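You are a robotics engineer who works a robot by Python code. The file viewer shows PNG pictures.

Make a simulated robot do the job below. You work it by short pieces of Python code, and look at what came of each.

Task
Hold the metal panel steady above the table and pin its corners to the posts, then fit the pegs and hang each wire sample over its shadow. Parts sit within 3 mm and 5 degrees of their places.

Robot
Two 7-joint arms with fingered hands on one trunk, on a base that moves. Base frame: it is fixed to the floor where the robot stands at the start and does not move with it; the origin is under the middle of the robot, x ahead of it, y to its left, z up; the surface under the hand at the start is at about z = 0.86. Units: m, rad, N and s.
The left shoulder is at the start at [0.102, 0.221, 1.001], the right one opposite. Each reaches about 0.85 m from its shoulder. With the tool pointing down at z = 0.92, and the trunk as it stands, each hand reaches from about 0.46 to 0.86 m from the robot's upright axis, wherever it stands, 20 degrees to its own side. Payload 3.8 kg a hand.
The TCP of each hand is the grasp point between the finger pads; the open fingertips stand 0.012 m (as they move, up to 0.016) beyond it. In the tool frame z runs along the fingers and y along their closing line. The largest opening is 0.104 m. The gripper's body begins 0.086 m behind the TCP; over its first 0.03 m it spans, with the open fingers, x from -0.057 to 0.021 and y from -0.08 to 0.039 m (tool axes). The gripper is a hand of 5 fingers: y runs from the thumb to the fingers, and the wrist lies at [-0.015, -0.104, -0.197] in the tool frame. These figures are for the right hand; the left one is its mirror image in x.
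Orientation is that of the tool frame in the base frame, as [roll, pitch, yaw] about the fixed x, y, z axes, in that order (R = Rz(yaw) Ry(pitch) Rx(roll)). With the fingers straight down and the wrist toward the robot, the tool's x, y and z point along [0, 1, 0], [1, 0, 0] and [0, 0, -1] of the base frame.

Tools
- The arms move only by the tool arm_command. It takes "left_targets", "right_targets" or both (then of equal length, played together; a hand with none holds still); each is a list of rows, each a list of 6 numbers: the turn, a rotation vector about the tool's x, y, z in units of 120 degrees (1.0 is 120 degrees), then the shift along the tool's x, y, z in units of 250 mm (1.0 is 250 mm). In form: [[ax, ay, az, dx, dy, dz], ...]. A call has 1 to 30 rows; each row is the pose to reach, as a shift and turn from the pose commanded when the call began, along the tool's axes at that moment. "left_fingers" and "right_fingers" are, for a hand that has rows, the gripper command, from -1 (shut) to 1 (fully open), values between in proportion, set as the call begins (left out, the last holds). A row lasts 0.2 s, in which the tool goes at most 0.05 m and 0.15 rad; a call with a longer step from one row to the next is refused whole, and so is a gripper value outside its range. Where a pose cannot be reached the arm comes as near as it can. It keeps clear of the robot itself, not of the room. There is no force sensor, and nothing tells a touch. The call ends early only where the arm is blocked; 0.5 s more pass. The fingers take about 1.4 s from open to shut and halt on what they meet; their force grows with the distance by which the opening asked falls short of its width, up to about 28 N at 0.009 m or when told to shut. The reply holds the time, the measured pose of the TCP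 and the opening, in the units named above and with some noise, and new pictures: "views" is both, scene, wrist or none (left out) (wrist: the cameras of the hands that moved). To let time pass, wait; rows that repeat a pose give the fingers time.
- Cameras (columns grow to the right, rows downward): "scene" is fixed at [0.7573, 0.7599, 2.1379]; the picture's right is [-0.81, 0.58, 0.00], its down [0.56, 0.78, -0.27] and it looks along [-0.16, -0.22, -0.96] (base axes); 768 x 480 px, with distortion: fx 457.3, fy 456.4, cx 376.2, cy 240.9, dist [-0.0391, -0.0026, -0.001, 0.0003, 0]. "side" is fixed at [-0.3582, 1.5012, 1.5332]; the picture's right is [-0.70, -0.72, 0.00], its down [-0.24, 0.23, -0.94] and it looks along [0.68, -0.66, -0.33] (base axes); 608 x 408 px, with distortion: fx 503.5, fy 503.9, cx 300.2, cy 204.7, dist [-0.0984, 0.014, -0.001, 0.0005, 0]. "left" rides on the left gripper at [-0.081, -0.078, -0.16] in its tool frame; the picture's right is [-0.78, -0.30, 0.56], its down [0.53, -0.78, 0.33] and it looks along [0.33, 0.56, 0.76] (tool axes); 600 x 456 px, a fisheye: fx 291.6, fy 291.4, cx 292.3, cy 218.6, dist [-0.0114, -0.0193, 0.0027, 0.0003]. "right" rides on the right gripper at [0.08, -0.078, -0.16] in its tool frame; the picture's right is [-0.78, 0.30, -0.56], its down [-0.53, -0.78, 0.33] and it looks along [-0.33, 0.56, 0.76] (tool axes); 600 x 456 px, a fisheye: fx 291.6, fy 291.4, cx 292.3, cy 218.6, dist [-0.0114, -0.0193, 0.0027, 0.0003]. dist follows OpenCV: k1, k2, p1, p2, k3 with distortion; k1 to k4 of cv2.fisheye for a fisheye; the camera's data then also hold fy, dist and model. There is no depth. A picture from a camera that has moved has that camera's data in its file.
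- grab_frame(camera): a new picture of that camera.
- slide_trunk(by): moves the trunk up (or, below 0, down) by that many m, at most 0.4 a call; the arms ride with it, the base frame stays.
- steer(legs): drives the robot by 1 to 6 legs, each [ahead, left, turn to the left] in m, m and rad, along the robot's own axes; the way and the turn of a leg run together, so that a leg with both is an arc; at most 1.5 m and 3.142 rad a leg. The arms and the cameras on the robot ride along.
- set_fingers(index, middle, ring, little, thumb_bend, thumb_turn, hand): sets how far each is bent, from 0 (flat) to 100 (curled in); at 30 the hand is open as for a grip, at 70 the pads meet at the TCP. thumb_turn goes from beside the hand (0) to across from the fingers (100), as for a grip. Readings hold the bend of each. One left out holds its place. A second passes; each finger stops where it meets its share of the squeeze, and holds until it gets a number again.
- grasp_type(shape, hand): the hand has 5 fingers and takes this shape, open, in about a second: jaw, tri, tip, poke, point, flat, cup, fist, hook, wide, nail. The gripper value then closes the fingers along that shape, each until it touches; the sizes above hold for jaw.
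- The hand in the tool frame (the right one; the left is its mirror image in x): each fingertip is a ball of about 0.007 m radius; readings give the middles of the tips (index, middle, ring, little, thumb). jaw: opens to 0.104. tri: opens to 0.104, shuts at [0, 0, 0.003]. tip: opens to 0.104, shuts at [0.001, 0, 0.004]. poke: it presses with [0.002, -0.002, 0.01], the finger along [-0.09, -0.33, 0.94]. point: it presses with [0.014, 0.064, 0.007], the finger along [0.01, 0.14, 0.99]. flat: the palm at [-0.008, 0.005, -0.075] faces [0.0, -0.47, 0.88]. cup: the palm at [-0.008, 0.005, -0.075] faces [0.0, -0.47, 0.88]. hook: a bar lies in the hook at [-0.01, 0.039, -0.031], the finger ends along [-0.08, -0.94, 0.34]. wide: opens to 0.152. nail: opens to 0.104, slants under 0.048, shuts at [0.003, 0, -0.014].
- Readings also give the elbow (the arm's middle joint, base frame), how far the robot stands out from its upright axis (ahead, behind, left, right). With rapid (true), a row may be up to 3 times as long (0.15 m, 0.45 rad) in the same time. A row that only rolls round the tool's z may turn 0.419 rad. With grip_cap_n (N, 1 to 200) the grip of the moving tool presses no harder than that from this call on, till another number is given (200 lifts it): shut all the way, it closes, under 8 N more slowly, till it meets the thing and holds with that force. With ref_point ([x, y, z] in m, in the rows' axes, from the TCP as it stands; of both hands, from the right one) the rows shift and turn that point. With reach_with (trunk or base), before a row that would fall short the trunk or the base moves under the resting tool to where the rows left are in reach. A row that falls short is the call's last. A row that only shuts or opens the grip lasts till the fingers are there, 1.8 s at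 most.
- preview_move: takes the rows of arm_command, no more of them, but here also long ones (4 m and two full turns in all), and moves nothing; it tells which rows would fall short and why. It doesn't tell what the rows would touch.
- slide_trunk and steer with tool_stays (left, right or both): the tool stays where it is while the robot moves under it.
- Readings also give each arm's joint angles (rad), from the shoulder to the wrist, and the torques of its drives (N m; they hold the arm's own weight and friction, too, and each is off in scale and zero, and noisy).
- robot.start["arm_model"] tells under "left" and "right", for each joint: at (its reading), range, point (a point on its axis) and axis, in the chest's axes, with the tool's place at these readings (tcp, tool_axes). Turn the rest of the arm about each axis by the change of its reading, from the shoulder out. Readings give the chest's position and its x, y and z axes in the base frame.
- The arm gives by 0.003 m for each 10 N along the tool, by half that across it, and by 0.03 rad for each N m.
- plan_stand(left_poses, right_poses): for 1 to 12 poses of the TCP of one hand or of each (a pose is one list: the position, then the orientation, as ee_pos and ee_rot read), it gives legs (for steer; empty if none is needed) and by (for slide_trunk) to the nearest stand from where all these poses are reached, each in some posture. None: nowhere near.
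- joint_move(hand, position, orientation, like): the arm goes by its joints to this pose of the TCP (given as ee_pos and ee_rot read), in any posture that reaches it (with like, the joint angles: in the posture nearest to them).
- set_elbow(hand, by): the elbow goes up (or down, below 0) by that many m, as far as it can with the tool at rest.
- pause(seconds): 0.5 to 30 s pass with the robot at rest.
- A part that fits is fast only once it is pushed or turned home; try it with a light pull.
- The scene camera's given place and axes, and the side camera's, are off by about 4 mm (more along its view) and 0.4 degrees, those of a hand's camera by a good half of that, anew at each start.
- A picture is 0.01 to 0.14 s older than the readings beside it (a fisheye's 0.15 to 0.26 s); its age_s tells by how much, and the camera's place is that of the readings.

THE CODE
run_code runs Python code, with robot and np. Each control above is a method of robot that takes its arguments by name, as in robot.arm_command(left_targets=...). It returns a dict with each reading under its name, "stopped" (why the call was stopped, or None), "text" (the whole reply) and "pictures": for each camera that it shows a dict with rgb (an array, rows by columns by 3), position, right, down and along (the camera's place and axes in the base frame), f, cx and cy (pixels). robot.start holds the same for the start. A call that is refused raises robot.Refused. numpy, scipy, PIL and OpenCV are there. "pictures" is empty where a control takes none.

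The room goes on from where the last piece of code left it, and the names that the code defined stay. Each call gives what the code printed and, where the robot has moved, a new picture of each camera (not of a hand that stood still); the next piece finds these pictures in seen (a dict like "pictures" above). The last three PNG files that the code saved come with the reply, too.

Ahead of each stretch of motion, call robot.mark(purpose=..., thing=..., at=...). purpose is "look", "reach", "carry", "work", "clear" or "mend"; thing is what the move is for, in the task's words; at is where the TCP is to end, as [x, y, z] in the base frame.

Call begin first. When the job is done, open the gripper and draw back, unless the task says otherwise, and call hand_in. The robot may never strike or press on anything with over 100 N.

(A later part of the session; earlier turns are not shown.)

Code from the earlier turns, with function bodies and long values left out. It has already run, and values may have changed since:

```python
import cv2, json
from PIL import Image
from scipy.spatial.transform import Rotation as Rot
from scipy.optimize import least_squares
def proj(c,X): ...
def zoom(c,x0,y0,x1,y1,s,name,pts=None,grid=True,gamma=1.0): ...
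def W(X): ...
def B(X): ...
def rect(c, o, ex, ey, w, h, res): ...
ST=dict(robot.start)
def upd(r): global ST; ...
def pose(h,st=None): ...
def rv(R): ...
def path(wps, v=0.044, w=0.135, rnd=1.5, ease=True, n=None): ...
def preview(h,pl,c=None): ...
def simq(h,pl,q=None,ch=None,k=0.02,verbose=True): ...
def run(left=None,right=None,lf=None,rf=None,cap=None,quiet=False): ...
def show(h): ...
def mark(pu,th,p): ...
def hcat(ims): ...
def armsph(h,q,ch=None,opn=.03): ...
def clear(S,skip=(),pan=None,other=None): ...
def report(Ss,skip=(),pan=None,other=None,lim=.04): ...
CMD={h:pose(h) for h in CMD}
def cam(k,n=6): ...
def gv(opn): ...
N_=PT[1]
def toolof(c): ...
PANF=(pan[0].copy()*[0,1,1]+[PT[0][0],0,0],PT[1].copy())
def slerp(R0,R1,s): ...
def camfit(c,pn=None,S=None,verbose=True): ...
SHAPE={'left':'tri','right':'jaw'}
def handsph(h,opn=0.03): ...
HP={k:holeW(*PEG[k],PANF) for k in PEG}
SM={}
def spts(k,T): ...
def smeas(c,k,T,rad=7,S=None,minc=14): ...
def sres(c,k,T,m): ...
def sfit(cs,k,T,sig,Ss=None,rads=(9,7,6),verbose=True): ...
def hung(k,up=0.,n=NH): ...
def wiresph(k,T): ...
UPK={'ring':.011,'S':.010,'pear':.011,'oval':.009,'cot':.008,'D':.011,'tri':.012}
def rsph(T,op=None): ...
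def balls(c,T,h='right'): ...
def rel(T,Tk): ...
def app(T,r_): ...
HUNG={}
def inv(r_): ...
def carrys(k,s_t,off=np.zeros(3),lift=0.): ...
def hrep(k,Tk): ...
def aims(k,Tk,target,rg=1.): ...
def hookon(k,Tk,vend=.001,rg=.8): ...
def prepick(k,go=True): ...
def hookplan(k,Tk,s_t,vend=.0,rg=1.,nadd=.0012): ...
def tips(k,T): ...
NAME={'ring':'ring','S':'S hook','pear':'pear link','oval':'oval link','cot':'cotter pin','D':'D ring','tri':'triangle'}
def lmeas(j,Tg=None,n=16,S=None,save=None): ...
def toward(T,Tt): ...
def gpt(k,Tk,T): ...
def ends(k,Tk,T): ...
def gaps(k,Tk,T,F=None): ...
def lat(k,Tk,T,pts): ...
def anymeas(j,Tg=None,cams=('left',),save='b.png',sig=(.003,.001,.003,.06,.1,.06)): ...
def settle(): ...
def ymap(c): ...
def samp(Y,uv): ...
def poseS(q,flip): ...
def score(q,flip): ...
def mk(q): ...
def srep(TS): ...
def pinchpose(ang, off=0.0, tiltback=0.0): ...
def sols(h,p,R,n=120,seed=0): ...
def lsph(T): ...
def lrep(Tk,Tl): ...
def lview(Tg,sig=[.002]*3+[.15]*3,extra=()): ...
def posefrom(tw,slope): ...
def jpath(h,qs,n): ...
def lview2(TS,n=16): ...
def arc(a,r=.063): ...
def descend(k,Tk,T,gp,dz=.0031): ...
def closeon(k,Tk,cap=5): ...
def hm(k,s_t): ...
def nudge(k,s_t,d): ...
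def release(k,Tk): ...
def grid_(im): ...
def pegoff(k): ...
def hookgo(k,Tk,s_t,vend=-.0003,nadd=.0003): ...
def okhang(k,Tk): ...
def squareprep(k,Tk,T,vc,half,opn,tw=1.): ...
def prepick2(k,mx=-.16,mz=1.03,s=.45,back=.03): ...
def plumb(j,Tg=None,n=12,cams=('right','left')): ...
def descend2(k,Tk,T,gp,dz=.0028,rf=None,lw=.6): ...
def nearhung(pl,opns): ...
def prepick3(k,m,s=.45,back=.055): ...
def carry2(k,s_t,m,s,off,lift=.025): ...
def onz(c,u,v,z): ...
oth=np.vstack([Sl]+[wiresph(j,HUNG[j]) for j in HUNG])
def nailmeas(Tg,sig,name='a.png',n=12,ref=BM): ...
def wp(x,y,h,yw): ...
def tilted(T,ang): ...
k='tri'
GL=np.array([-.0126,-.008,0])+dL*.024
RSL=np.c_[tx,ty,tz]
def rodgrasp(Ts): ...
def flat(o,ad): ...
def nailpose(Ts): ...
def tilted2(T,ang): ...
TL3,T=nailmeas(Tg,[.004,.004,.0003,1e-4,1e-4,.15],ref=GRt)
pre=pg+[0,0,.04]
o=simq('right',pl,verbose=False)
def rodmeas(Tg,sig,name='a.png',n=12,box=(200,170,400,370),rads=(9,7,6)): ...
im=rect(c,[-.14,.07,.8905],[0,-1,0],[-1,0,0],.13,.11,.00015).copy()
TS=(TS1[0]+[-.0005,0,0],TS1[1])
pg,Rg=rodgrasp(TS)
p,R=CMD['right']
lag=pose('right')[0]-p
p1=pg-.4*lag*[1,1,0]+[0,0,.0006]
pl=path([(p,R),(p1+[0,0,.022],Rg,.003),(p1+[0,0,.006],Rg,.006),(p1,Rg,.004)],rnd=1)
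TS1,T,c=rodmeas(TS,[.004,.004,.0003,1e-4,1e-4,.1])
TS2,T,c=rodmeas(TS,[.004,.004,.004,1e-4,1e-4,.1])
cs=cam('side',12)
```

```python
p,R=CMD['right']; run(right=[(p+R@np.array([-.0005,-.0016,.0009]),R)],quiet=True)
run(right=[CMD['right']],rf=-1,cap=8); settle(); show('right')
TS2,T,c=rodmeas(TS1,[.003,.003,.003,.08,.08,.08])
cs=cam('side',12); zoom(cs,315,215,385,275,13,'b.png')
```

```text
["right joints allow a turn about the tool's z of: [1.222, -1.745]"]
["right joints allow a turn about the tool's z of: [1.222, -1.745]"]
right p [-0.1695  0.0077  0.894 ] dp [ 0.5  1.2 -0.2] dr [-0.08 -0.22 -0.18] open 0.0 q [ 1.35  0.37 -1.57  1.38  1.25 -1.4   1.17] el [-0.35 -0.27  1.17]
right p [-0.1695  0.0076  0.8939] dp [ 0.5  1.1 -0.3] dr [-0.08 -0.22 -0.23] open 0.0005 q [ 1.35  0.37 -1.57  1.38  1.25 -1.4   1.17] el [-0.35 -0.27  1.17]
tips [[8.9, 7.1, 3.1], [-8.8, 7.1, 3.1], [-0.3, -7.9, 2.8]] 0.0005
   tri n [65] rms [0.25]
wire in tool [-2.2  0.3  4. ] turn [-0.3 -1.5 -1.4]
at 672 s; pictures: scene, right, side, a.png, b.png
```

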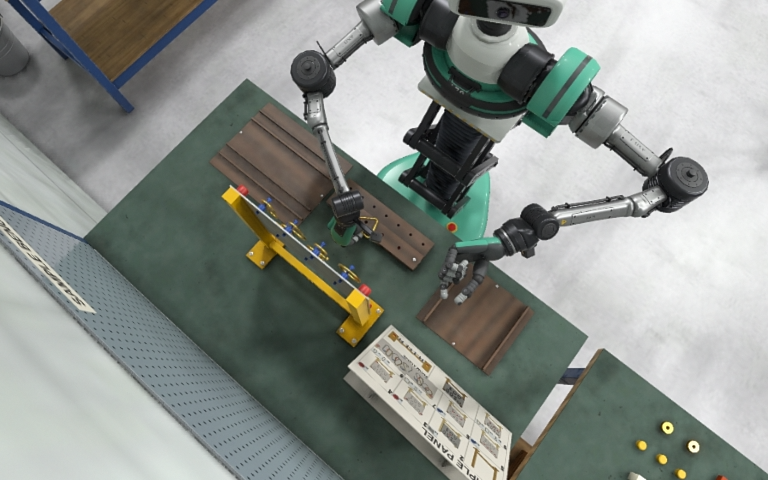

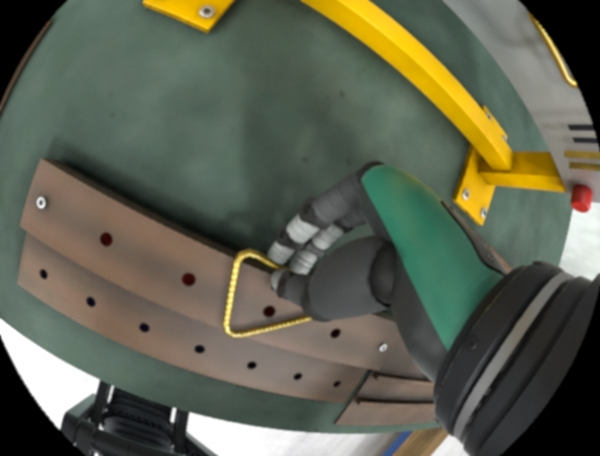

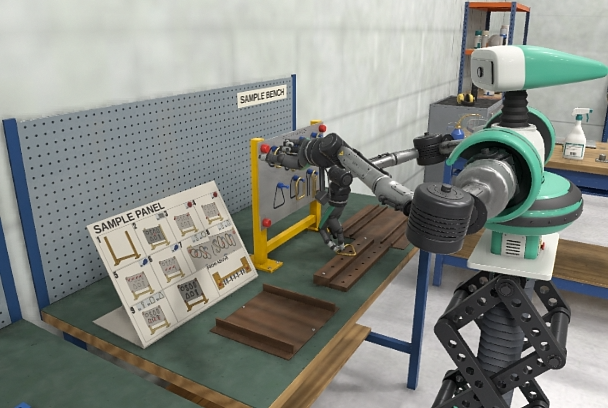

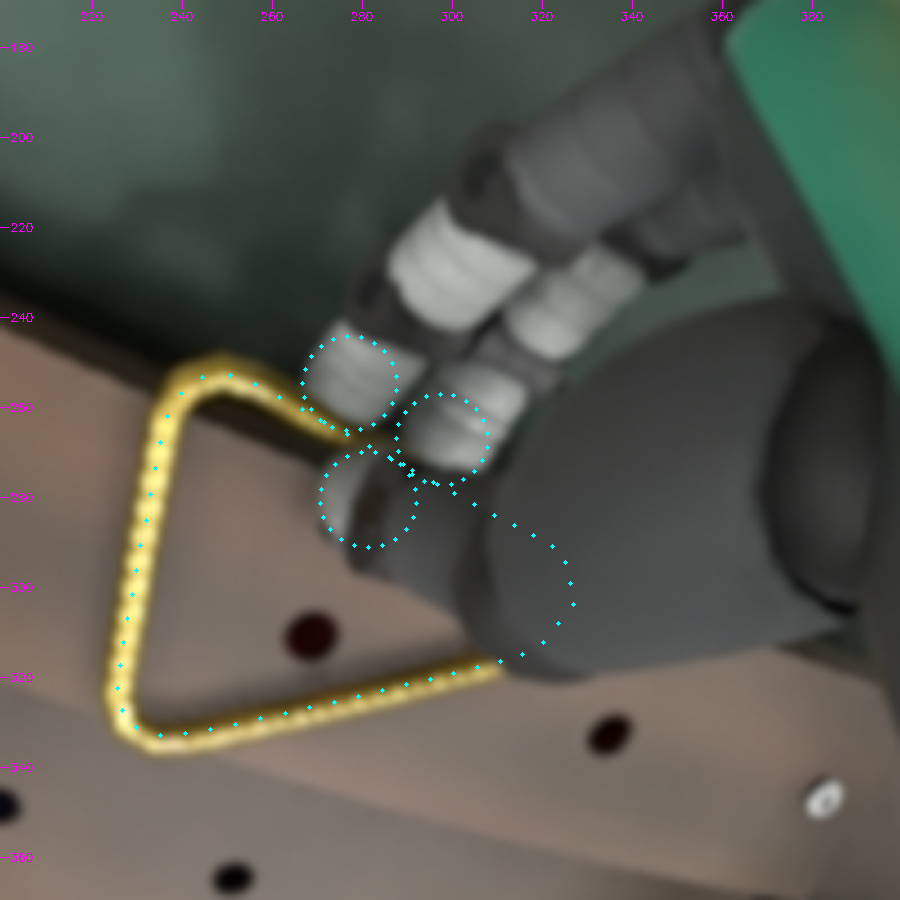

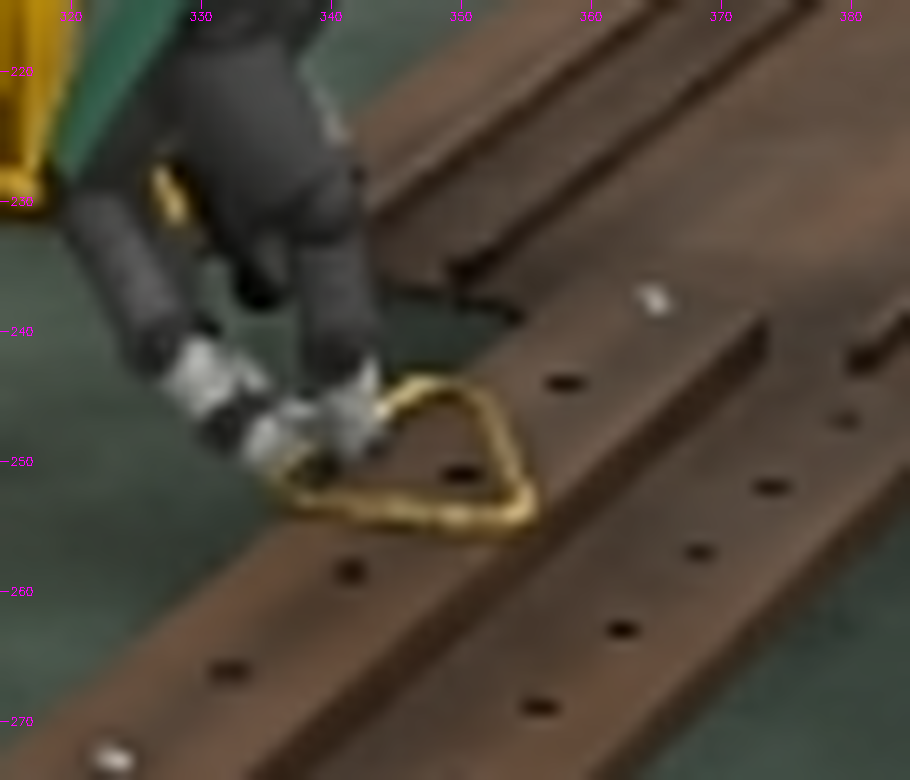

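```python
s_t=rel(T,TS2); uv0=proj(c,B(spts(k,TS2)))
mark('carry','wire sample (%s)'%NAME[k],app(hung(k),inv(s_t))[0])
p,R=CMD['right']; run(right=[(p+[0,0,.002],R),(p+[0,0,.006],R),(p+[0,0,.011],R)],quiet=True); settle()
for i in range(2):
    Tk,T,c=rodmeas(lambda T:app(T,s_t),[.003,.003,.003,.15,.15,.1],n=8)
    print('shift px',np.round((proj(c,B(spts(k,Tk)))-uv0)[[0,40,65,85]],2).tolist(),ST['clock'])
    if i==0: upd(robot.pause(seconds=1.0))
cs=cam('side',12); zoom(cs,315,210,385,270,13,'b.png')
```

```text
["right joints allow a turn about the tool's z of: [1.222, -1.745]"]
tips [[8.9, 7.1, 3.1], [-9.0, 7.6, 4.7], [-0.3, -7.9, 2.8]] 0.0
   tri n [66] rms [0.33]
wire in tool [-2.4  1.2  7.1] turn [-0.6 -2.7 -0.5]
shift px [[-1.79, -0.02], [-1.15, -1.74], [-1.25, -0.64], [-1.86, -0.29]] 673.9
tips [[8.9, 7.1, 3.1], [-9.0, 7.6, 4.7], [-0.3, -7.9, 2.8]] 0.0
   tri n [66] rms [0.32]
wire in tool [-2.2  1.1  6.7] turn [-0.9 -2.7 -0.6]
shift px [[-1.62, -0.05], [-1.12, -1.72], [-1.29, -0.6], [-1.77, -0.29]] 674.9
at 675 s; pictures: scene, right, side, a.png, b.png
```

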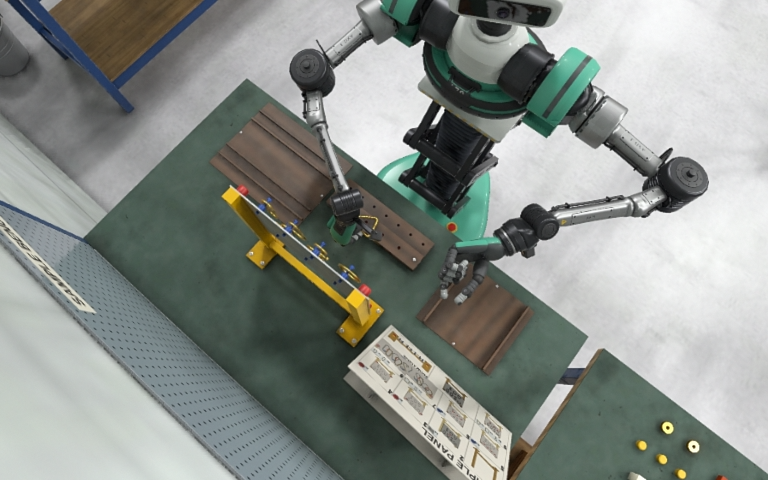

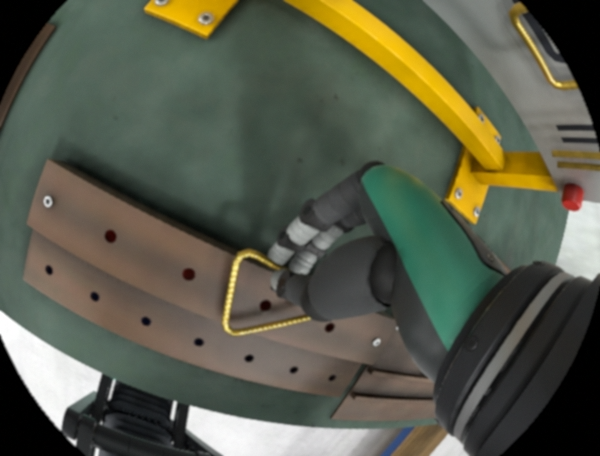

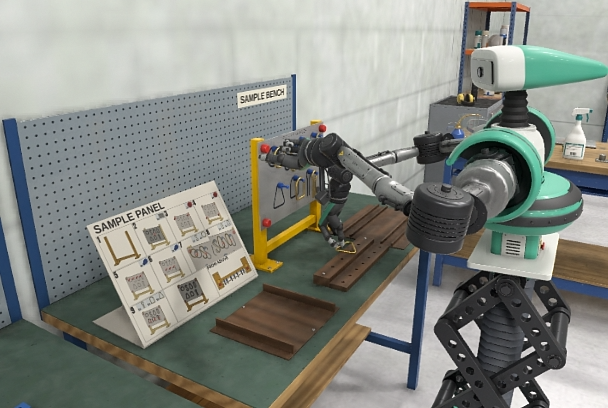

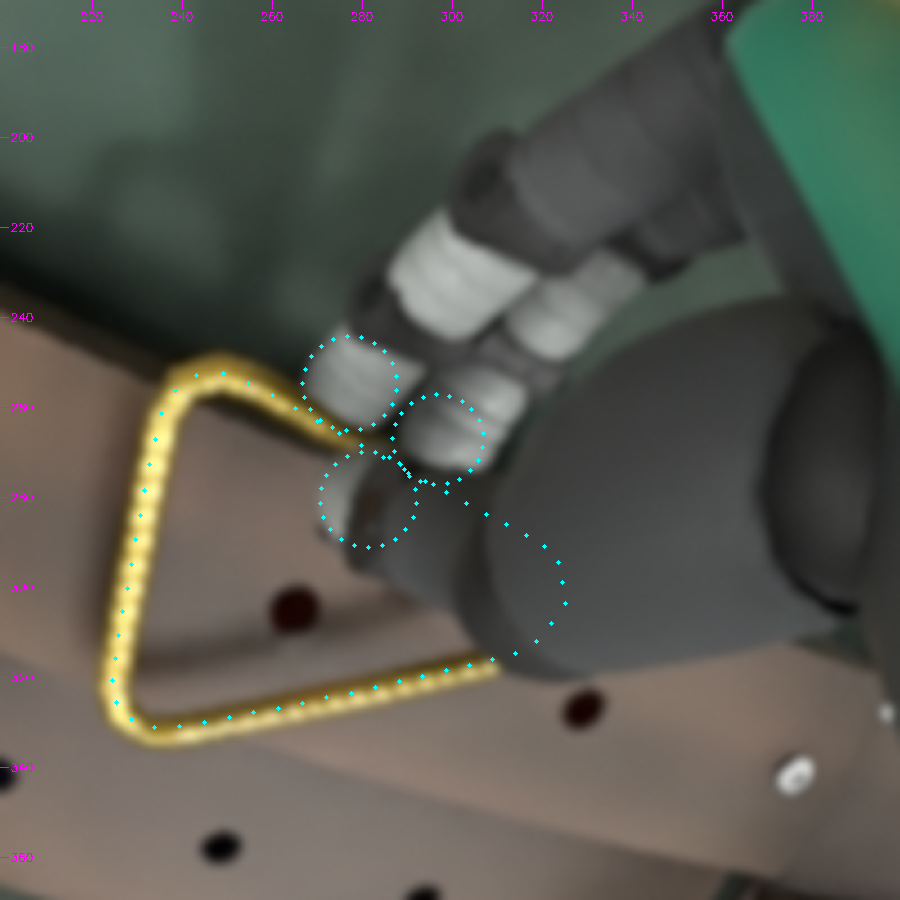

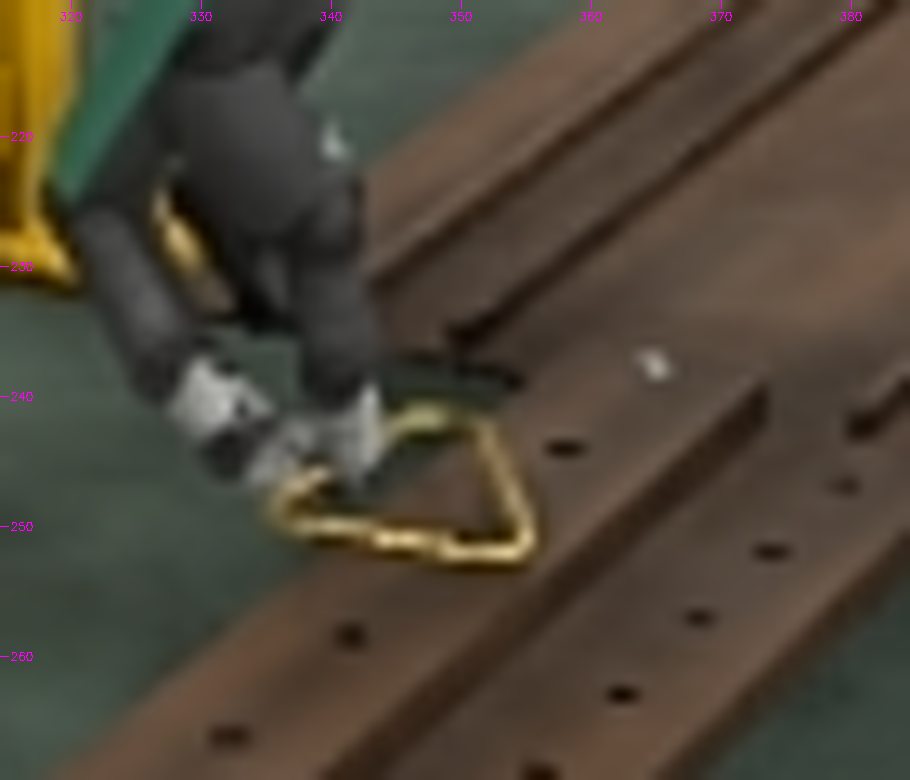

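```python
def rodfit(cs_,Ss,T,Tg,wz=(0,-.0002,.0035),sw=(.01,.0006,.0012),sr=(.2,.08,.08),rads=(9,7,6)):
    # sample pose with the pinched wire tied to the pads
    def mk(q):
        Rr=T[1]@Rot.from_rotvec(q[3:]).as_matrix()@T[1].T@Tg[1]; w=Tg[0]+Tg[1]@GL+T[1]@q[:3]; return w-Rr@GL,Rr
    q=np.zeros(6)
    for rad in rads:
        Tq=mk(q); ms=[]
        for c_,S in zip(cs_,Ss):
            px=c_['f']/np.linalg.norm(W(c_['position'])-Tq[0])/1e3; ms.append(smeas(c_,'tri',Tq,max(rad*px,3.2 if rad<8 else 4.5),S))
        def f(q):
            Tq=mk(q); w=T[1].T@(Tq[0]+Tq[1]@GL-T[0])
            return np.concatenate([sres(c_,'tri',Tq,m)/.6 for c_,m in zip(cs_,ms) if len(m[0])]+[(w-np.array(wz))/np.array(sw)*2,q[3:]/np.array(sr)])
        q=least_squares(f,q,x_scale=[1e-3]*3+[.02]*3).x
    Tq=mk(q)
    print('   n',[len(m[0]) for m in ms],'rms',[round(float(np.sqrt(np.mean(sres(c_,'tri',Tq,m)**2))),2) if len(m[0]) else 0 for c_,m in zip(cs_,ms)],'wire in tool',np.round(T[1].T@(Tq[0]+Tq[1]@GL-T[0])*1e3,1),'turn',np.round(np.degrees(rv(T[1].T@Tq[1]@RSL)),1))
    return Tq
Tk=rodfit([c],[rsph(T)],T,app(T,s_t)); s_t=rel(T,Tk)
p,R=CMD['right']; pre,Rp_=app(hung(k,UPK[k],.052),inv(s_t))
m=np.array([-.135,.07,1.005])
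pl=path([(p,R),(p+[0,0,.02],R,.015),(m,slerp(R,Rp_,.6)),(pre+N_[:,2]*.025,Rp_),(pre,Rp_,.02)],w=.115,rnd=2)
o=simq('right',pl,verbose=False); print(len(pl),'margin %.2f err %.4f'%(o[:,12].min(),o[:,7].max()),np.round(o[-1,:7],2))
report([np.r_[armsph('right',q[:7],opn=.003),wiresph(k,app(pl_,s_t))] for q,pl_ in list(zip(o,pl))[2:]],pan=PANF,other=oth,lim=.05)
preview('right',pl)
```

```text
n [65] rms [0.3] wire in tool [-1.2 -0.1  3.5] turn [-2.9 -2.  -1.5]
22 margin 0.37 err 0.0000 [ 1.66 -0.02 -2.02  1.49  0.03 -1.46  0.83]
clear: {'peg_trik': (17, 19), 'trayR': (28, 0), 'peg_tri': (31, 19), 'panel': (40, 19), 'trayB': (43, 0), 'arm': (43, 19), 'postL': (45, 19)}
every row is in reach
right fingertips at the last pose, as now bent (base frame): [[0.67, 0.566, 1.067], [0.672, 0.559, 1.084], [0.605, 0.562, 1.111], [0.602, 0.559, 1.123], [0.665, 0.549, 1.072]]
at 675 s; pictures: scene, side
```

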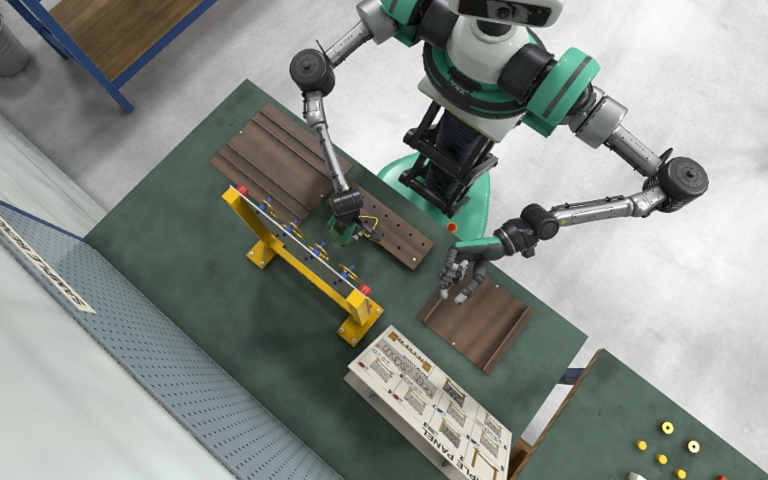

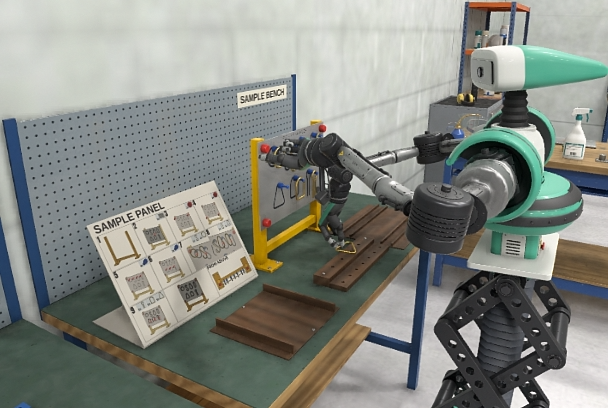

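```python
run(right=pl); settle()
def rodhm(s_t,save='a.png',useleft=True):
    print('tips',np.round(np.array(ST['right_fingertips'])[[0,1,4]]*1e3,1).tolist(),ST['right_opening'])
    c=camfit(cam('right',6)); T=toolof(c); S=rsph(T)
    SA=armsph('right',ST['right_joint angles'],opn=ST['right_opening'])
    cl=camfit(cam('left',8),S=SA,verbose=False)
    T1=rodfit([c],[S],T,app(T,s_t)); hrep('tri',T1)
    T2=rodfit([c,cl],[S,SA],T,T1); hrep('tri',T2)
    ims=[]
    for c_ in (c,cl,cam('scene',8)):
        uv=proj(c_,B(spts('tri',T2))); u,v=uv.mean(0); w=max(np.ptp(uv,axis=0).max()*.8,22)
        ims.append(zoom(c_,u-w,v-w,u+w,v+w,275/w,None,uv[::3]))
    Image.fromarray(hcat(ims)).save(save)
    Tq=T2 if useleft else T1
    return Tq,T,rel(T,Tq)
Tk,T,s_t1=rodhm(s_t)
```

```text
["right joints allow a turn about the tool's z of: [1.222, -1.745]"]
right p [-0.0541  0.1129  1.0754] dp [1.1 1.1 0.7] dr [ 0.1   0.04 -0.03] open 0.0 q [ 1.66 -0.02 -2.03  1.49  0.04 -1.46  0.85] el [-0.33 -0.16  1.25]
tips [[8.8, 5.7, 3.4], [-9.0, 7.6, 4.7], [0.2, -9.5, 3.4]] 0.0
  cam: pan 144 0.33 frame 186 0.51 [ 2.8  0.5  0.9  2.3 -0.4  0.2]
   n [66] rms [0.24] wire in tool [-1.9 -0.6  3.9] turn [-5.1  0.5 -1.8]
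   top off (u,v,n) [ 1.1 13.9 46.6] turn (u,v,n) [-1.5  3.2 -1.3]
   n [66, 8] rms [0.24, 0.46] wire in tool [-1.9 -0.6  4. ] turn [-5.1  0.7 -1.8]
   top off (u,v,n) [ 1.2 13.9 46.4] turn (u,v,n) [-1.6  3.2 -1.4]
at 680 s; pictures: scene, right, side, a.png
```

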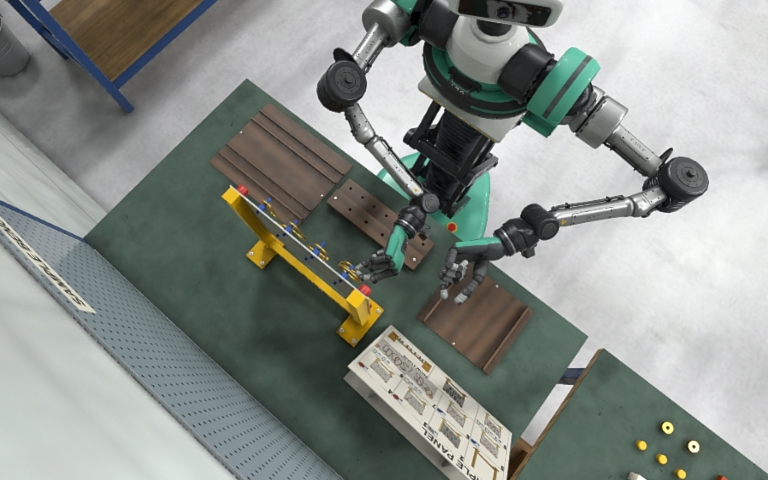

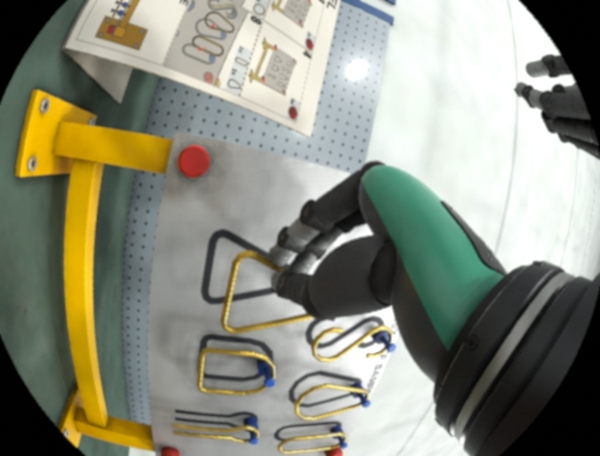

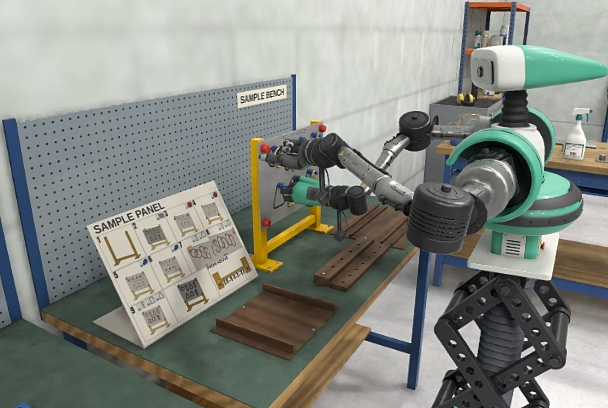

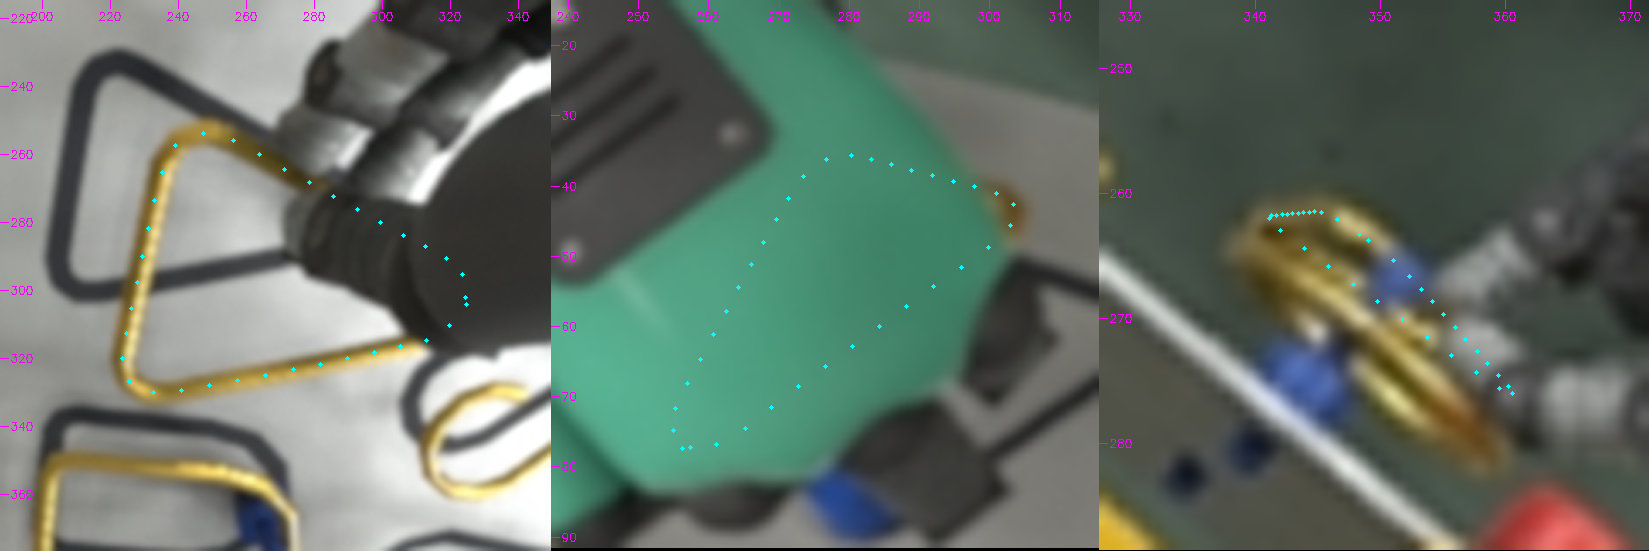

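```python
s_t=s_t1
cl=cam('left',2); Tl=pose('left'); Cl=W(cl['position']); print(np.round(Cl,3),np.round(Tl[0],3),np.round(Tl[1],2)); print(np.round(ST['left_joint angles'],2))
camt=Tl[1].T@(Cl-Tl[0]); axW=[W(np.array(cl['position'])+np.array(cl[a]))-Cl for a in ('right','down','along')]; axt=np.array([Tl[1].T@a for a in axW]); print(np.round(camt,3))
pe,Re=app(hung('tri'),inv(s_t)); qe=simq('right',path([CMD['right'],(pe,Re)]),verbose=False)[-1,:7]
SAe=armsph('right',qe,opn=.003); SAn=armsph('right',ST['right_joint angles'],opn=.003)
HW=np.vstack([wiresph(j,HUNG[j]) for j in HUNG])
def seen_frac(C,Pw,S):
    d=Pw-C; L=np.linalg.norm(d,axis=1); d=d/L[:,None]
    v=S[None,:,:3]-C; t=(v*d[:,None]).sum(2); dist=np.sqrt(np.maximum((v**2).sum(2)-t**2,0))
    return ~((dist<S[None,:,3]+.002)&(t<L[:,None]-.003)&(t>0)).any(1)
Pe=spts('tri',hung('tri')); Pn=spts('tri',Tk); apexi=np.where(SM['tri'][0][:,1]>-.012)[0]
for C in ([-.25,.42,1.3],[-.15,.3,1.35],[-.12,.22,1.38],[-.12,.15,1.38],[-.12,.08,1.38],[-.15,.08,1.38],[-.15,0,1.36],[-.09,.2,1.36],[-.09,.12,1.38],[-.07,.3,1.25],[-.06,.35,1.15],[-.12,.3,.95],[-.2,.1,1.42]):
    C=np.array(C); a=seen_frac(C,Pe,np.r_[SAe,HW]); b=seen_frac(C,Pn,np.r_[SAn,HW]); print(C,'end %.2f apex %.2f | now %.2f apex %.2f'%(a.mean(),a[apexi].mean(),b.mean(),b[apexi].mean()))
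```

```text
[-0.287  0.374  1.189] [-0.109  0.31   1.236] [[ 0.08  0.21  0.97]
 [-0.36 -0.9   0.23]
 [ 0.93 -0.37 -0.  ]]
[ 1.29  1.56 -1.1   2.25  0.92 -0.45 -1.13]
[-0.081 -0.078 -0.159]
[-0.25  0.42  1.3 ] end 0.04 apex 0.00 | now 0.00 apex 0.00
[-0.15  0.3   1.35] end 0.48 apex 1.00 | now 0.48 apex 1.00
[-0.12  0.22  1.38] end 0.68 apex 1.00 | now 0.65 apex 1.00
[-0.12  0.15  1.38] end 0.82 apex 1.00 | now 0.70 apex 1.00
[-0.12  0.08  1.38] end 0.82 apex 1.00 | now 0.74 apex 1.00
[-0.15  0.08  1.38] end 0.85 apex 1.00 | now 0.75 apex 1.00
[-0.15  0.    1.36] end 0.80 apex 1.00 | now 0.77 apex 1.00
[-0.09  0.2   1.36] end 0.69 apex 1.00 | now 0.66 apex 1.00
[-0.09  0.12  1.38] end 0.77 apex 1.00 | now 0.71 apex 1.00
[-0.07  0.3   1.25] end 0.44 apex 1.00 | now 0.48 apex 1.00
[-0.06  0.35  1.15] end 0.38 apex 0.88 | now 0.48 apex 1.00
[-0.12  0.3   0.95] end 0.89 apex 0.96 | now 0.69 apex 0.60
[-0.2   0.1   1.42] end 0.90 apex 1.00 | now 0.78 apex 1.00
at 680 s; pictures: none, as the robot has not moved
```

```python
rng=np.random.default_rng(1)
HL=handsph('left',.014); tgt=Pe.mean(0)
def fish(Pc):
    th=np.arccos(Pc[:,2]/np.linalg.norm(Pc,axis=1)); r=np.hypot(Pc[:,0],Pc[:,1])+1e-9
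    return np.c_[292+291*th*Pc[:,0]/r,218+291*th*Pc[:,1]/r]
res_=[]; obs=np.r_[SAe,SAn,HW]
for it in range(30000):
    C=np.array([rng.uniform(-.19,-.09),rng.uniform(.1,.3),rng.uniform(1.30,1.42)])
    w=rng.normal(size=3)*.65; Rr=Rot.from_rotvec(w).as_matrix()@Tl[1]; pt=C-Rr@camt
    uv=fish(((Pe[::8]-C)@Rr)@axt.T)
    if uv[:,0].min()<60 or uv[:,0].max()>540 or uv[:,1].min()<50 or uv[:,1].max()>400 or np.hypot(uv[:,0]-292,uv[:,1]-218).max()>215: continue
    S=np.c_[pt+HL[:,:3]@Rr.T,HL[:,3]]
    a=seen_frac(C,Pe[::4],np.r_[SAe,HW,S[:-2]+[0,0,0,.008]])
    if a.mean()<.6: continue
    d=clear(S,(),PANF,obs)
    if min(d.values())<.035: continue
    res_.append((max(np.linalg.norm(w)/.135,np.linalg.norm(pt-Tl[0])/.044)-10*a.mean(),C,w,pt,Rr,a.mean(),uv.mean(0),min(d.values())))
res_.sort(key=lambda r:r[0]); print(len(res_))
good=[]
for r_ in res_[:25]:
    pl_=path([CMD['left'],(r_[3],r_[4])]); o=simq('left',pl_,verbose=False)
    dmin=min(min(clear(armsph('left',q[:7],opn=.014),(),PANF,obs).values()) for q in o)
    print(np.round(r_[1],3),'rot %.0f'%np.degrees(np.linalg.norm(r_[2])),'tcp',np.round(r_[3],3),'vis %.2f'%r_[5],np.round(r_[6]),'rows',len(pl_),'m %.2f err %.4f j6 %.2f..%.2f clr %.3f'%(o[:,12].min(),o[:,7].max(),o[:,5].min(),o[:,5].max(),dmin))
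    good.append((r_,pl_,o,dmin))
```

```text
548
[-0.175  0.14   1.393] rot 35 tcp [-0.006  0.074  1.323] vis 0.93 [414.  86.] rows 8 m 0.28 err 0.0000 j6 -1.46..-0.54 clr 0.043
[-0.172  0.142  1.387] rot 46 tcp [0.006 0.135 1.309] vis 0.89 [444. 119.] rows 8 m 0.28 err 0.0000 j6 -1.47..-0.54 clr 0.031
[-0.187  0.137  1.407] rot 51 tcp [-0.027  0.072  1.318] vis 0.93 [474. 213.] rows 9 m 0.28 err 0.0000 j6 -1.43..-0.53 clr 0.052
[-0.157  0.116  1.401] rot 45 tcp [0.003 0.071 1.3  ] vis 0.89 [426. 135.] rows 8 m 0.28 err 0.0000 j6 -1.54..-0.55 clr 0.030
[-0.189  0.135  1.417] rot 51 tcp [-0.025  0.075  1.331] vis 0.93 [330.  82.] rows 9 m 0.28 err 0.0000 j6 -1.61..-0.53 clr 0.052
[-0.141  0.149  1.415] rot 40 tcp [0.029 0.111 1.33 ] vis 0.85 [421.  84.] rows 8 m 0.29 err 0.0000 j6 -1.48..-0.55 clr 0.033
[-0.183  0.186  1.386] rot 38 tcp [-0.008  0.145  1.311] vis 0.74 [403. 102.] rows 7 m 0.29 err 0.0000 j6 -1.47..-0.55 clr 0.038
[-0.169  0.131  1.399] rot 52 tcp [-0.002  0.088  1.31 ] vis 0.93 [310.  78.] rows 9 m 0.28 err 0.0000 j6 -1.60..-0.54 clr 0.034
[-0.167  0.14   1.396] rot 39 tcp [-0.01   0.057  1.317] vis 0.89 [443. 118.] rows 9 m 0.28 err 0.0000 j6 -1.45..-0.52 clr 0.042
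[-0.153  0.13   1.402] rot 47 tcp [0.023 0.125 1.319] vis 0.85 [456. 117.] rows 8 m 0.29 err 0.0000 j6 -1.46..-0.55 clr 0.030
[-0.168  0.16   1.41 ] rot 44 tcp [-0.004  0.11   1.319] vis 0.81 [349.  88.] rows 8 m 0.28 err 0.0000 j6 -1.58..-0.54 clr 0.040
[-0.172  0.165  1.409] rot 39 tcp [0.006 0.128 1.34 ] vis 0.78 [454. 108.] rows 7 m 0.29 err 0.0000 j6 -1.43..-0.56 clr 0.048
[-0.153  0.142  1.41 ] rot 48 tcp [0.019 0.134 1.319] vis 0.85 [438. 113.] rows 8 m 0.29 err 0.0000 j6 -1.50..-0.55 clr 0.032
[-0.139  0.139  1.396] rot 42 tcp [0.035 0.107 1.315] vis 0.81 [454. 104.] rows 8 m 0.29 err 0.0000 j6 -1.42..-0.55 clr 0.023
[-0.115  0.126  1.372] rot 44 tcp [0.059 0.117 1.286] vis 0.81 [438.  79.] rows 8 m 0.29 err 0.0000 j6 -1.40..-0.55 clr 0.000
[-0.183  0.13   1.386] rot 54 tcp [-0.055  0.023  1.286] vis 0.93 [479. 254.] rows 9 m 0.28 err 0.0000 j6 -1.48..-0.53 clr 0.054
[-0.169  0.122  1.417] rot 45 tcp [-0.02   0.043  1.32 ] vis 0.89 [447. 148.] rows 9 m 0.28 err 0.0000 j6 -1.54..-0.53 clr 0.049
[-0.19   0.221  1.384] rot 29 tcp [-0.018  0.143  1.336] vis 0.70 [381.  67.] rows 7 m 0.29 err 0.0000 j6 -1.38..-0.53 clr 0.057
[-0.181  0.17   1.384] rot 40 tcp [-0.017  0.108  1.3  ] vis 0.74 [412. 130.] rows 7 m 0.29 err 0.0000 j6 -1.48..-0.55 clr 0.038
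[-0.17   0.152  1.415] rot 46 tcp [-0.01   0.082  1.328] vis 0.81 [355.  82.] rows 8 m 0.28 err 0.0000 j6 -1.55..-0.54 clr 0.047
[-0.19   0.211  1.401] rot 36 tcp [-0.025  0.135  1.331] vis 0.70 [366.  90.] rows 7 m 0.29 err 0.0000 j6 -1.49..-0.54 clr 0.057
[-0.107  0.159  1.406] rot 47 tcp [0.048 0.106 1.301] vis 0.81 [408.  96.] rows 8 m 0.07 err 0.0044 j6 -1.48..-0.55 clr 0.012
[-0.19   0.22   1.347] rot 25 tcp [-0.013  0.147  1.31 ] vis 0.67 [403.  74.] rows 7 m 0.29 err 0.0000 j6 -1.27..-0.52 clr 0.040
[-0.183  0.159  1.37 ] rot 39 tcp [-0.019  0.083  1.298] vis 0.78 [459. 159.] rows 8 m 0.28 err 0.0000 j6 -1.37..-0.53 clr 0.039
[-0.175  0.203  1.365] rot 39 tcp [0.007 0.173 1.306] vis 0.70 [433.  89.] rows 7 m 0.29 err 0.0000 j6 -1.34..-0.54 clr 0.029
at 680 s; pictures: none, as the robot has not moved
```

```python
r_,pl_,o,dmin=good[2]; LVIEW=(r_[3],r_[4]); print(np.round(r_[1],3),dmin)
pl_=path([CMD['left'],(LVIEW[0]*.45+CMD['left'][0]*.55+[-.02,0,.025],slerp(CMD['left'][1],LVIEW[1],.45)),LVIEW]); o=simq('left',pl_,verbose=False)
print(len(pl_),o[:,12].min(),o[:,7].max()); report([armsph('left',q[:7],opn=.014) for q in o],pan=PANF,other=obs,lim=.08); preview('left',pl_)
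assert o[:,12].min()>.15
mark('look','wire sample (%s)'%NAME['tri'],LVIEW[0])
run(left=pl_); settle()
Sl=armsph('left',ST['left_joint angles'],opn=.014); oth=np.vstack([Sl]+[wiresph(j,HUNG[j]) for j in HUNG])
Tk,T,s_t1=rodhm(s_t)
```

```text
[-0.187  0.137  1.407] 0.051762619267602124
9 0.27534203130481716 3.7203494111819e-08
clear: {'panel': (65, 8), 'pinTL': (74, 5), 'postL': (76, 5), 'peg_ringk': (79, 5)}
every row is in reach
left fingertips at the last pose, as now bent (base frame): [[0.708, 0.514, 1.311], [0.682, 0.517, 1.36], [0.69, 0.518, 1.378], [0.695, 0.518, 1.389], [0.7, 0.543, 1.318]]
["left joints allow a turn about the tool's z of: [0.524, -2.618]"]
left p [-0.0273  0.0724  1.318 ] dp [-0.7  0.2  0.2] dr [ 0.28 -0.02  0.05] open 0.0135 q [ 1.81  0.32 -1.03  1.1   1.44 -1.44 -1.1 ] el [-0.35  0.31  1.31]
tips [[8.8, 5.7, 3.4], [-9.0, 7.6, 4.7], [0.2, -9.5, 3.4]] 0.0
  cam: pan 149 0.35 frame 186 0.53 [ 1.8  1.3  0.2  2.9 -1.2  0.3]
   n [65] rms [0.23] wire in tool [-1.6 -0.4  3.7] turn [-5.3  1.1 -2.9]
   top off (u,v,n) [ 0.6 13.3 45.8] turn (u,v,n) [-2.5  3.7 -0.7]
   n [65, 23] rms [0.23, 0.21] wire in tool [-1.7 -0.3  4. ] turn [-5.1  1.3 -2.9]
   top off (u,v,n) [ 0.8 13.3 45.4] turn (u,v,n) [-2.7  3.6 -0.8]
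at 683 s; pictures: scene, left, side, a.png
```

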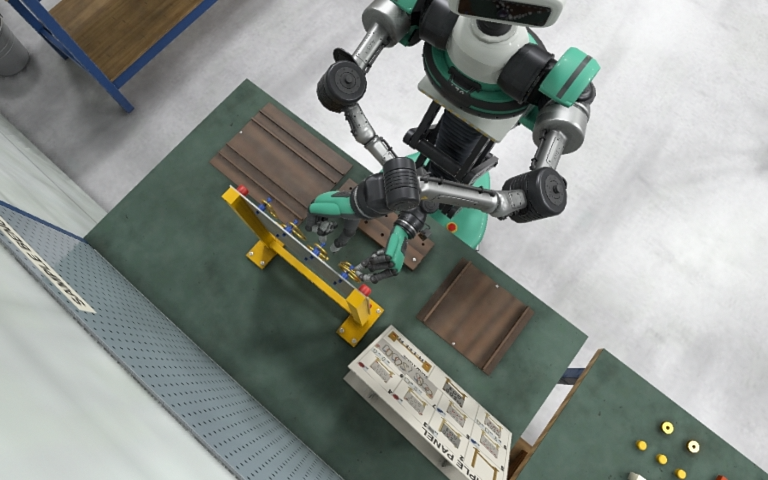

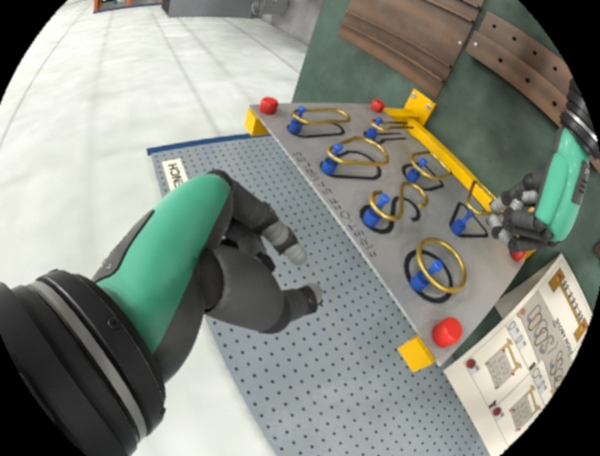

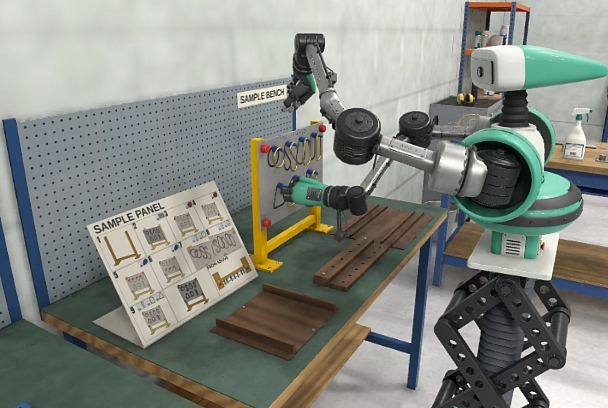

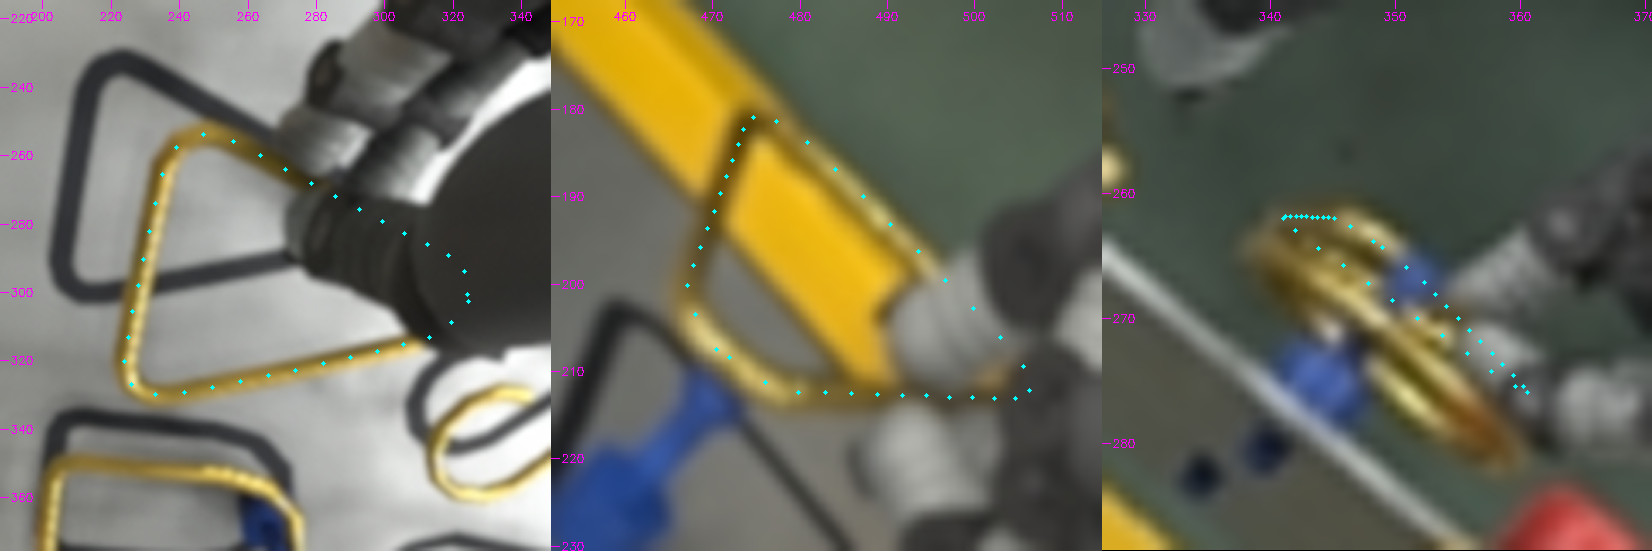

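```python
s_t=s_t1
lag=pose('right')[0]-CMD['right'][0]-np.array([-.0003,0,.0002]); print(np.round(lag*1e3,1))
p1,R1=aims(k,(Tk[0]-.6*lag,Tk[1]),HP[k]+N_@[0,.010,.0218]); p2=p1+N_@[0,-.0075,0]
pl=path([CMD['right'],(p1+N_@[0,0,.018],R1,.012),(p1,R1,.010),(p2,R1,.006)],rnd=1)
o=simq('right',pl,verbose=False); print(len(pl),o[:,12].min(),o[:,7].max())
report([armsph('right',q[:7],opn=.003) for q in o],pan=PANF,other=oth,lim=.04); nearhung(pl,(.003,.02))
run(right=pl); settle()
Tk,T,s_t=rodhm(s_t)
```

```text
[ 1.1  0.9 -1.2]
6 0.32943494468180456 2.0262417879256844e-08
clear: {'panel': (12, 5), 'peg_tri': (13, 3), 'peg_trik': (15, 1), 'postL': (20, 5)}
["right joints allow a turn about the tool's z of: [0.873, -1.571]"]
right p [-0.0283  0.1125  1.0622] dp [-0.5 -0.6 -0.3] dr [ 0.16 -0.06  0.06] open 0.0 q [ 1.48 -0.06 -1.91  1.28 -0.16 -1.43  0.74] el [-0.33 -0.15  1.19]
tips [[8.8, 5.7, 3.4], [-9.0, 7.6, 4.7], [0.2, -9.5, 3.4]] 0.0
  cam: pan 141 0.31 frame 173 0.36 [2.5 1.3 0.1 5.1 0.5 0.7]
   n [66] rms [0.35] wire in tool [-1.2 -0.5  3.6] turn [-5.3  0.5 -2.9]
   top off (u,v,n) [-1.5  0.9 22.8] turn (u,v,n) [0.9 0.  0.5]
   n [65, 53] rms [0.4, 0.4] wire in tool [-1.5 -0.3  4.6] turn [-5.1  1.3 -3.2]
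   top off (u,v,n) [-0.9  1.  21.5] turn (u,v,n) [0.1 0.  0.3]
at 685 s; pictures: scene, right, side, a.png
```

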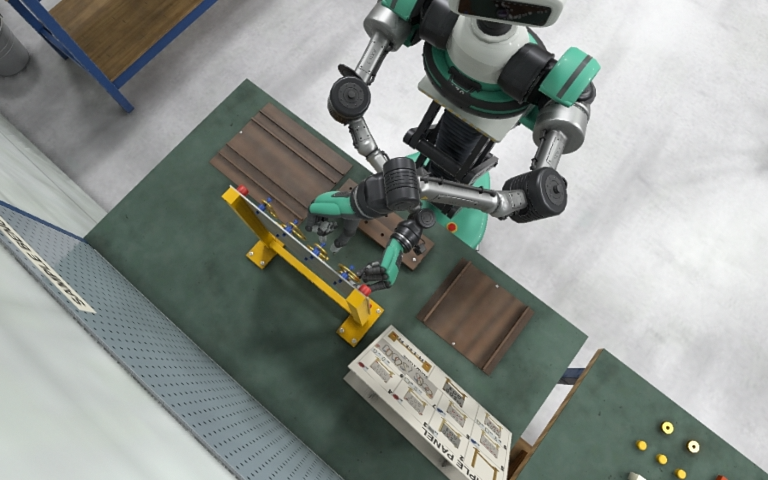

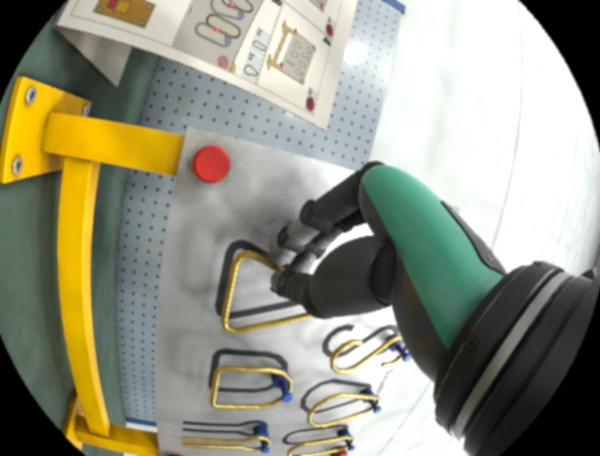

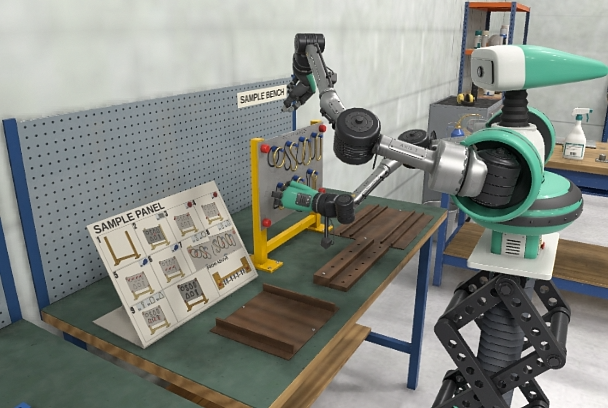

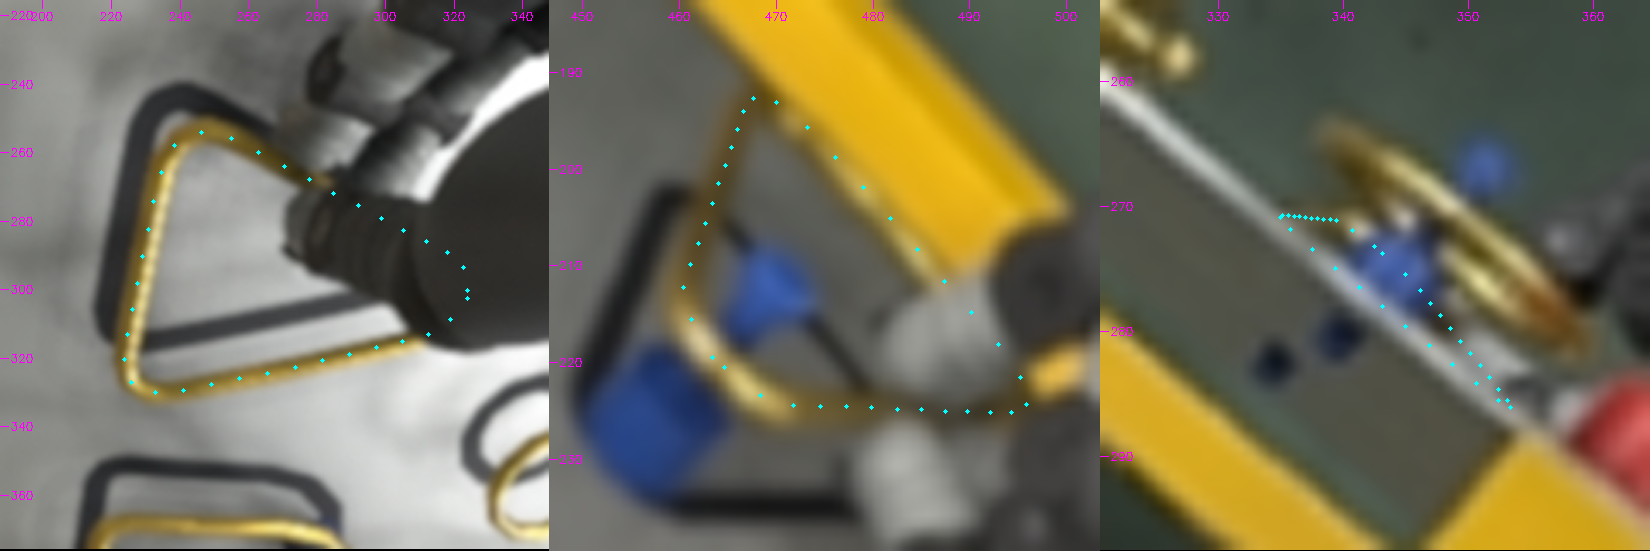

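```python
p,R=CMD['right']; p1=p+N_@np.array([.9,-1.8,.2])/1e3
run(right=path([(p,R),(p1,R,.0015)],rnd=1),quiet=True); settle()
Tk,T,s_t=rodhm(s_t)
```

```text
["right joints allow a turn about the tool's z of: [0.873, -1.571]"]
tips [[8.8, 5.7, 3.4], [-9.0, 7.6, 4.7], [0.2, -9.5, 3.4]] 0.0
  cam: pan 139 0.21 frame 180 0.41 [-0.   1.  -0.   4.1 -1.8  1. ]
   n [66] rms [0.34] wire in tool [-1.1 -0.5  3.6] turn [-5.2  0.7 -2.9]
   top off (u,v,n) [-1.3 -0.  22.8] turn (u,v,n) [ 0.7 -0.1  0.4]
   n [65, 53] rms [0.39, 0.38] wire in tool [-1.4 -0.3  4.6] turn [-4.9  1.4 -3.1]
   top off (u,v,n) [-0.6  0.1 21.6] turn (u,v,n) [ 0.  -0.1  0.2]
at 687 s; pictures: scene, side, a.png
```

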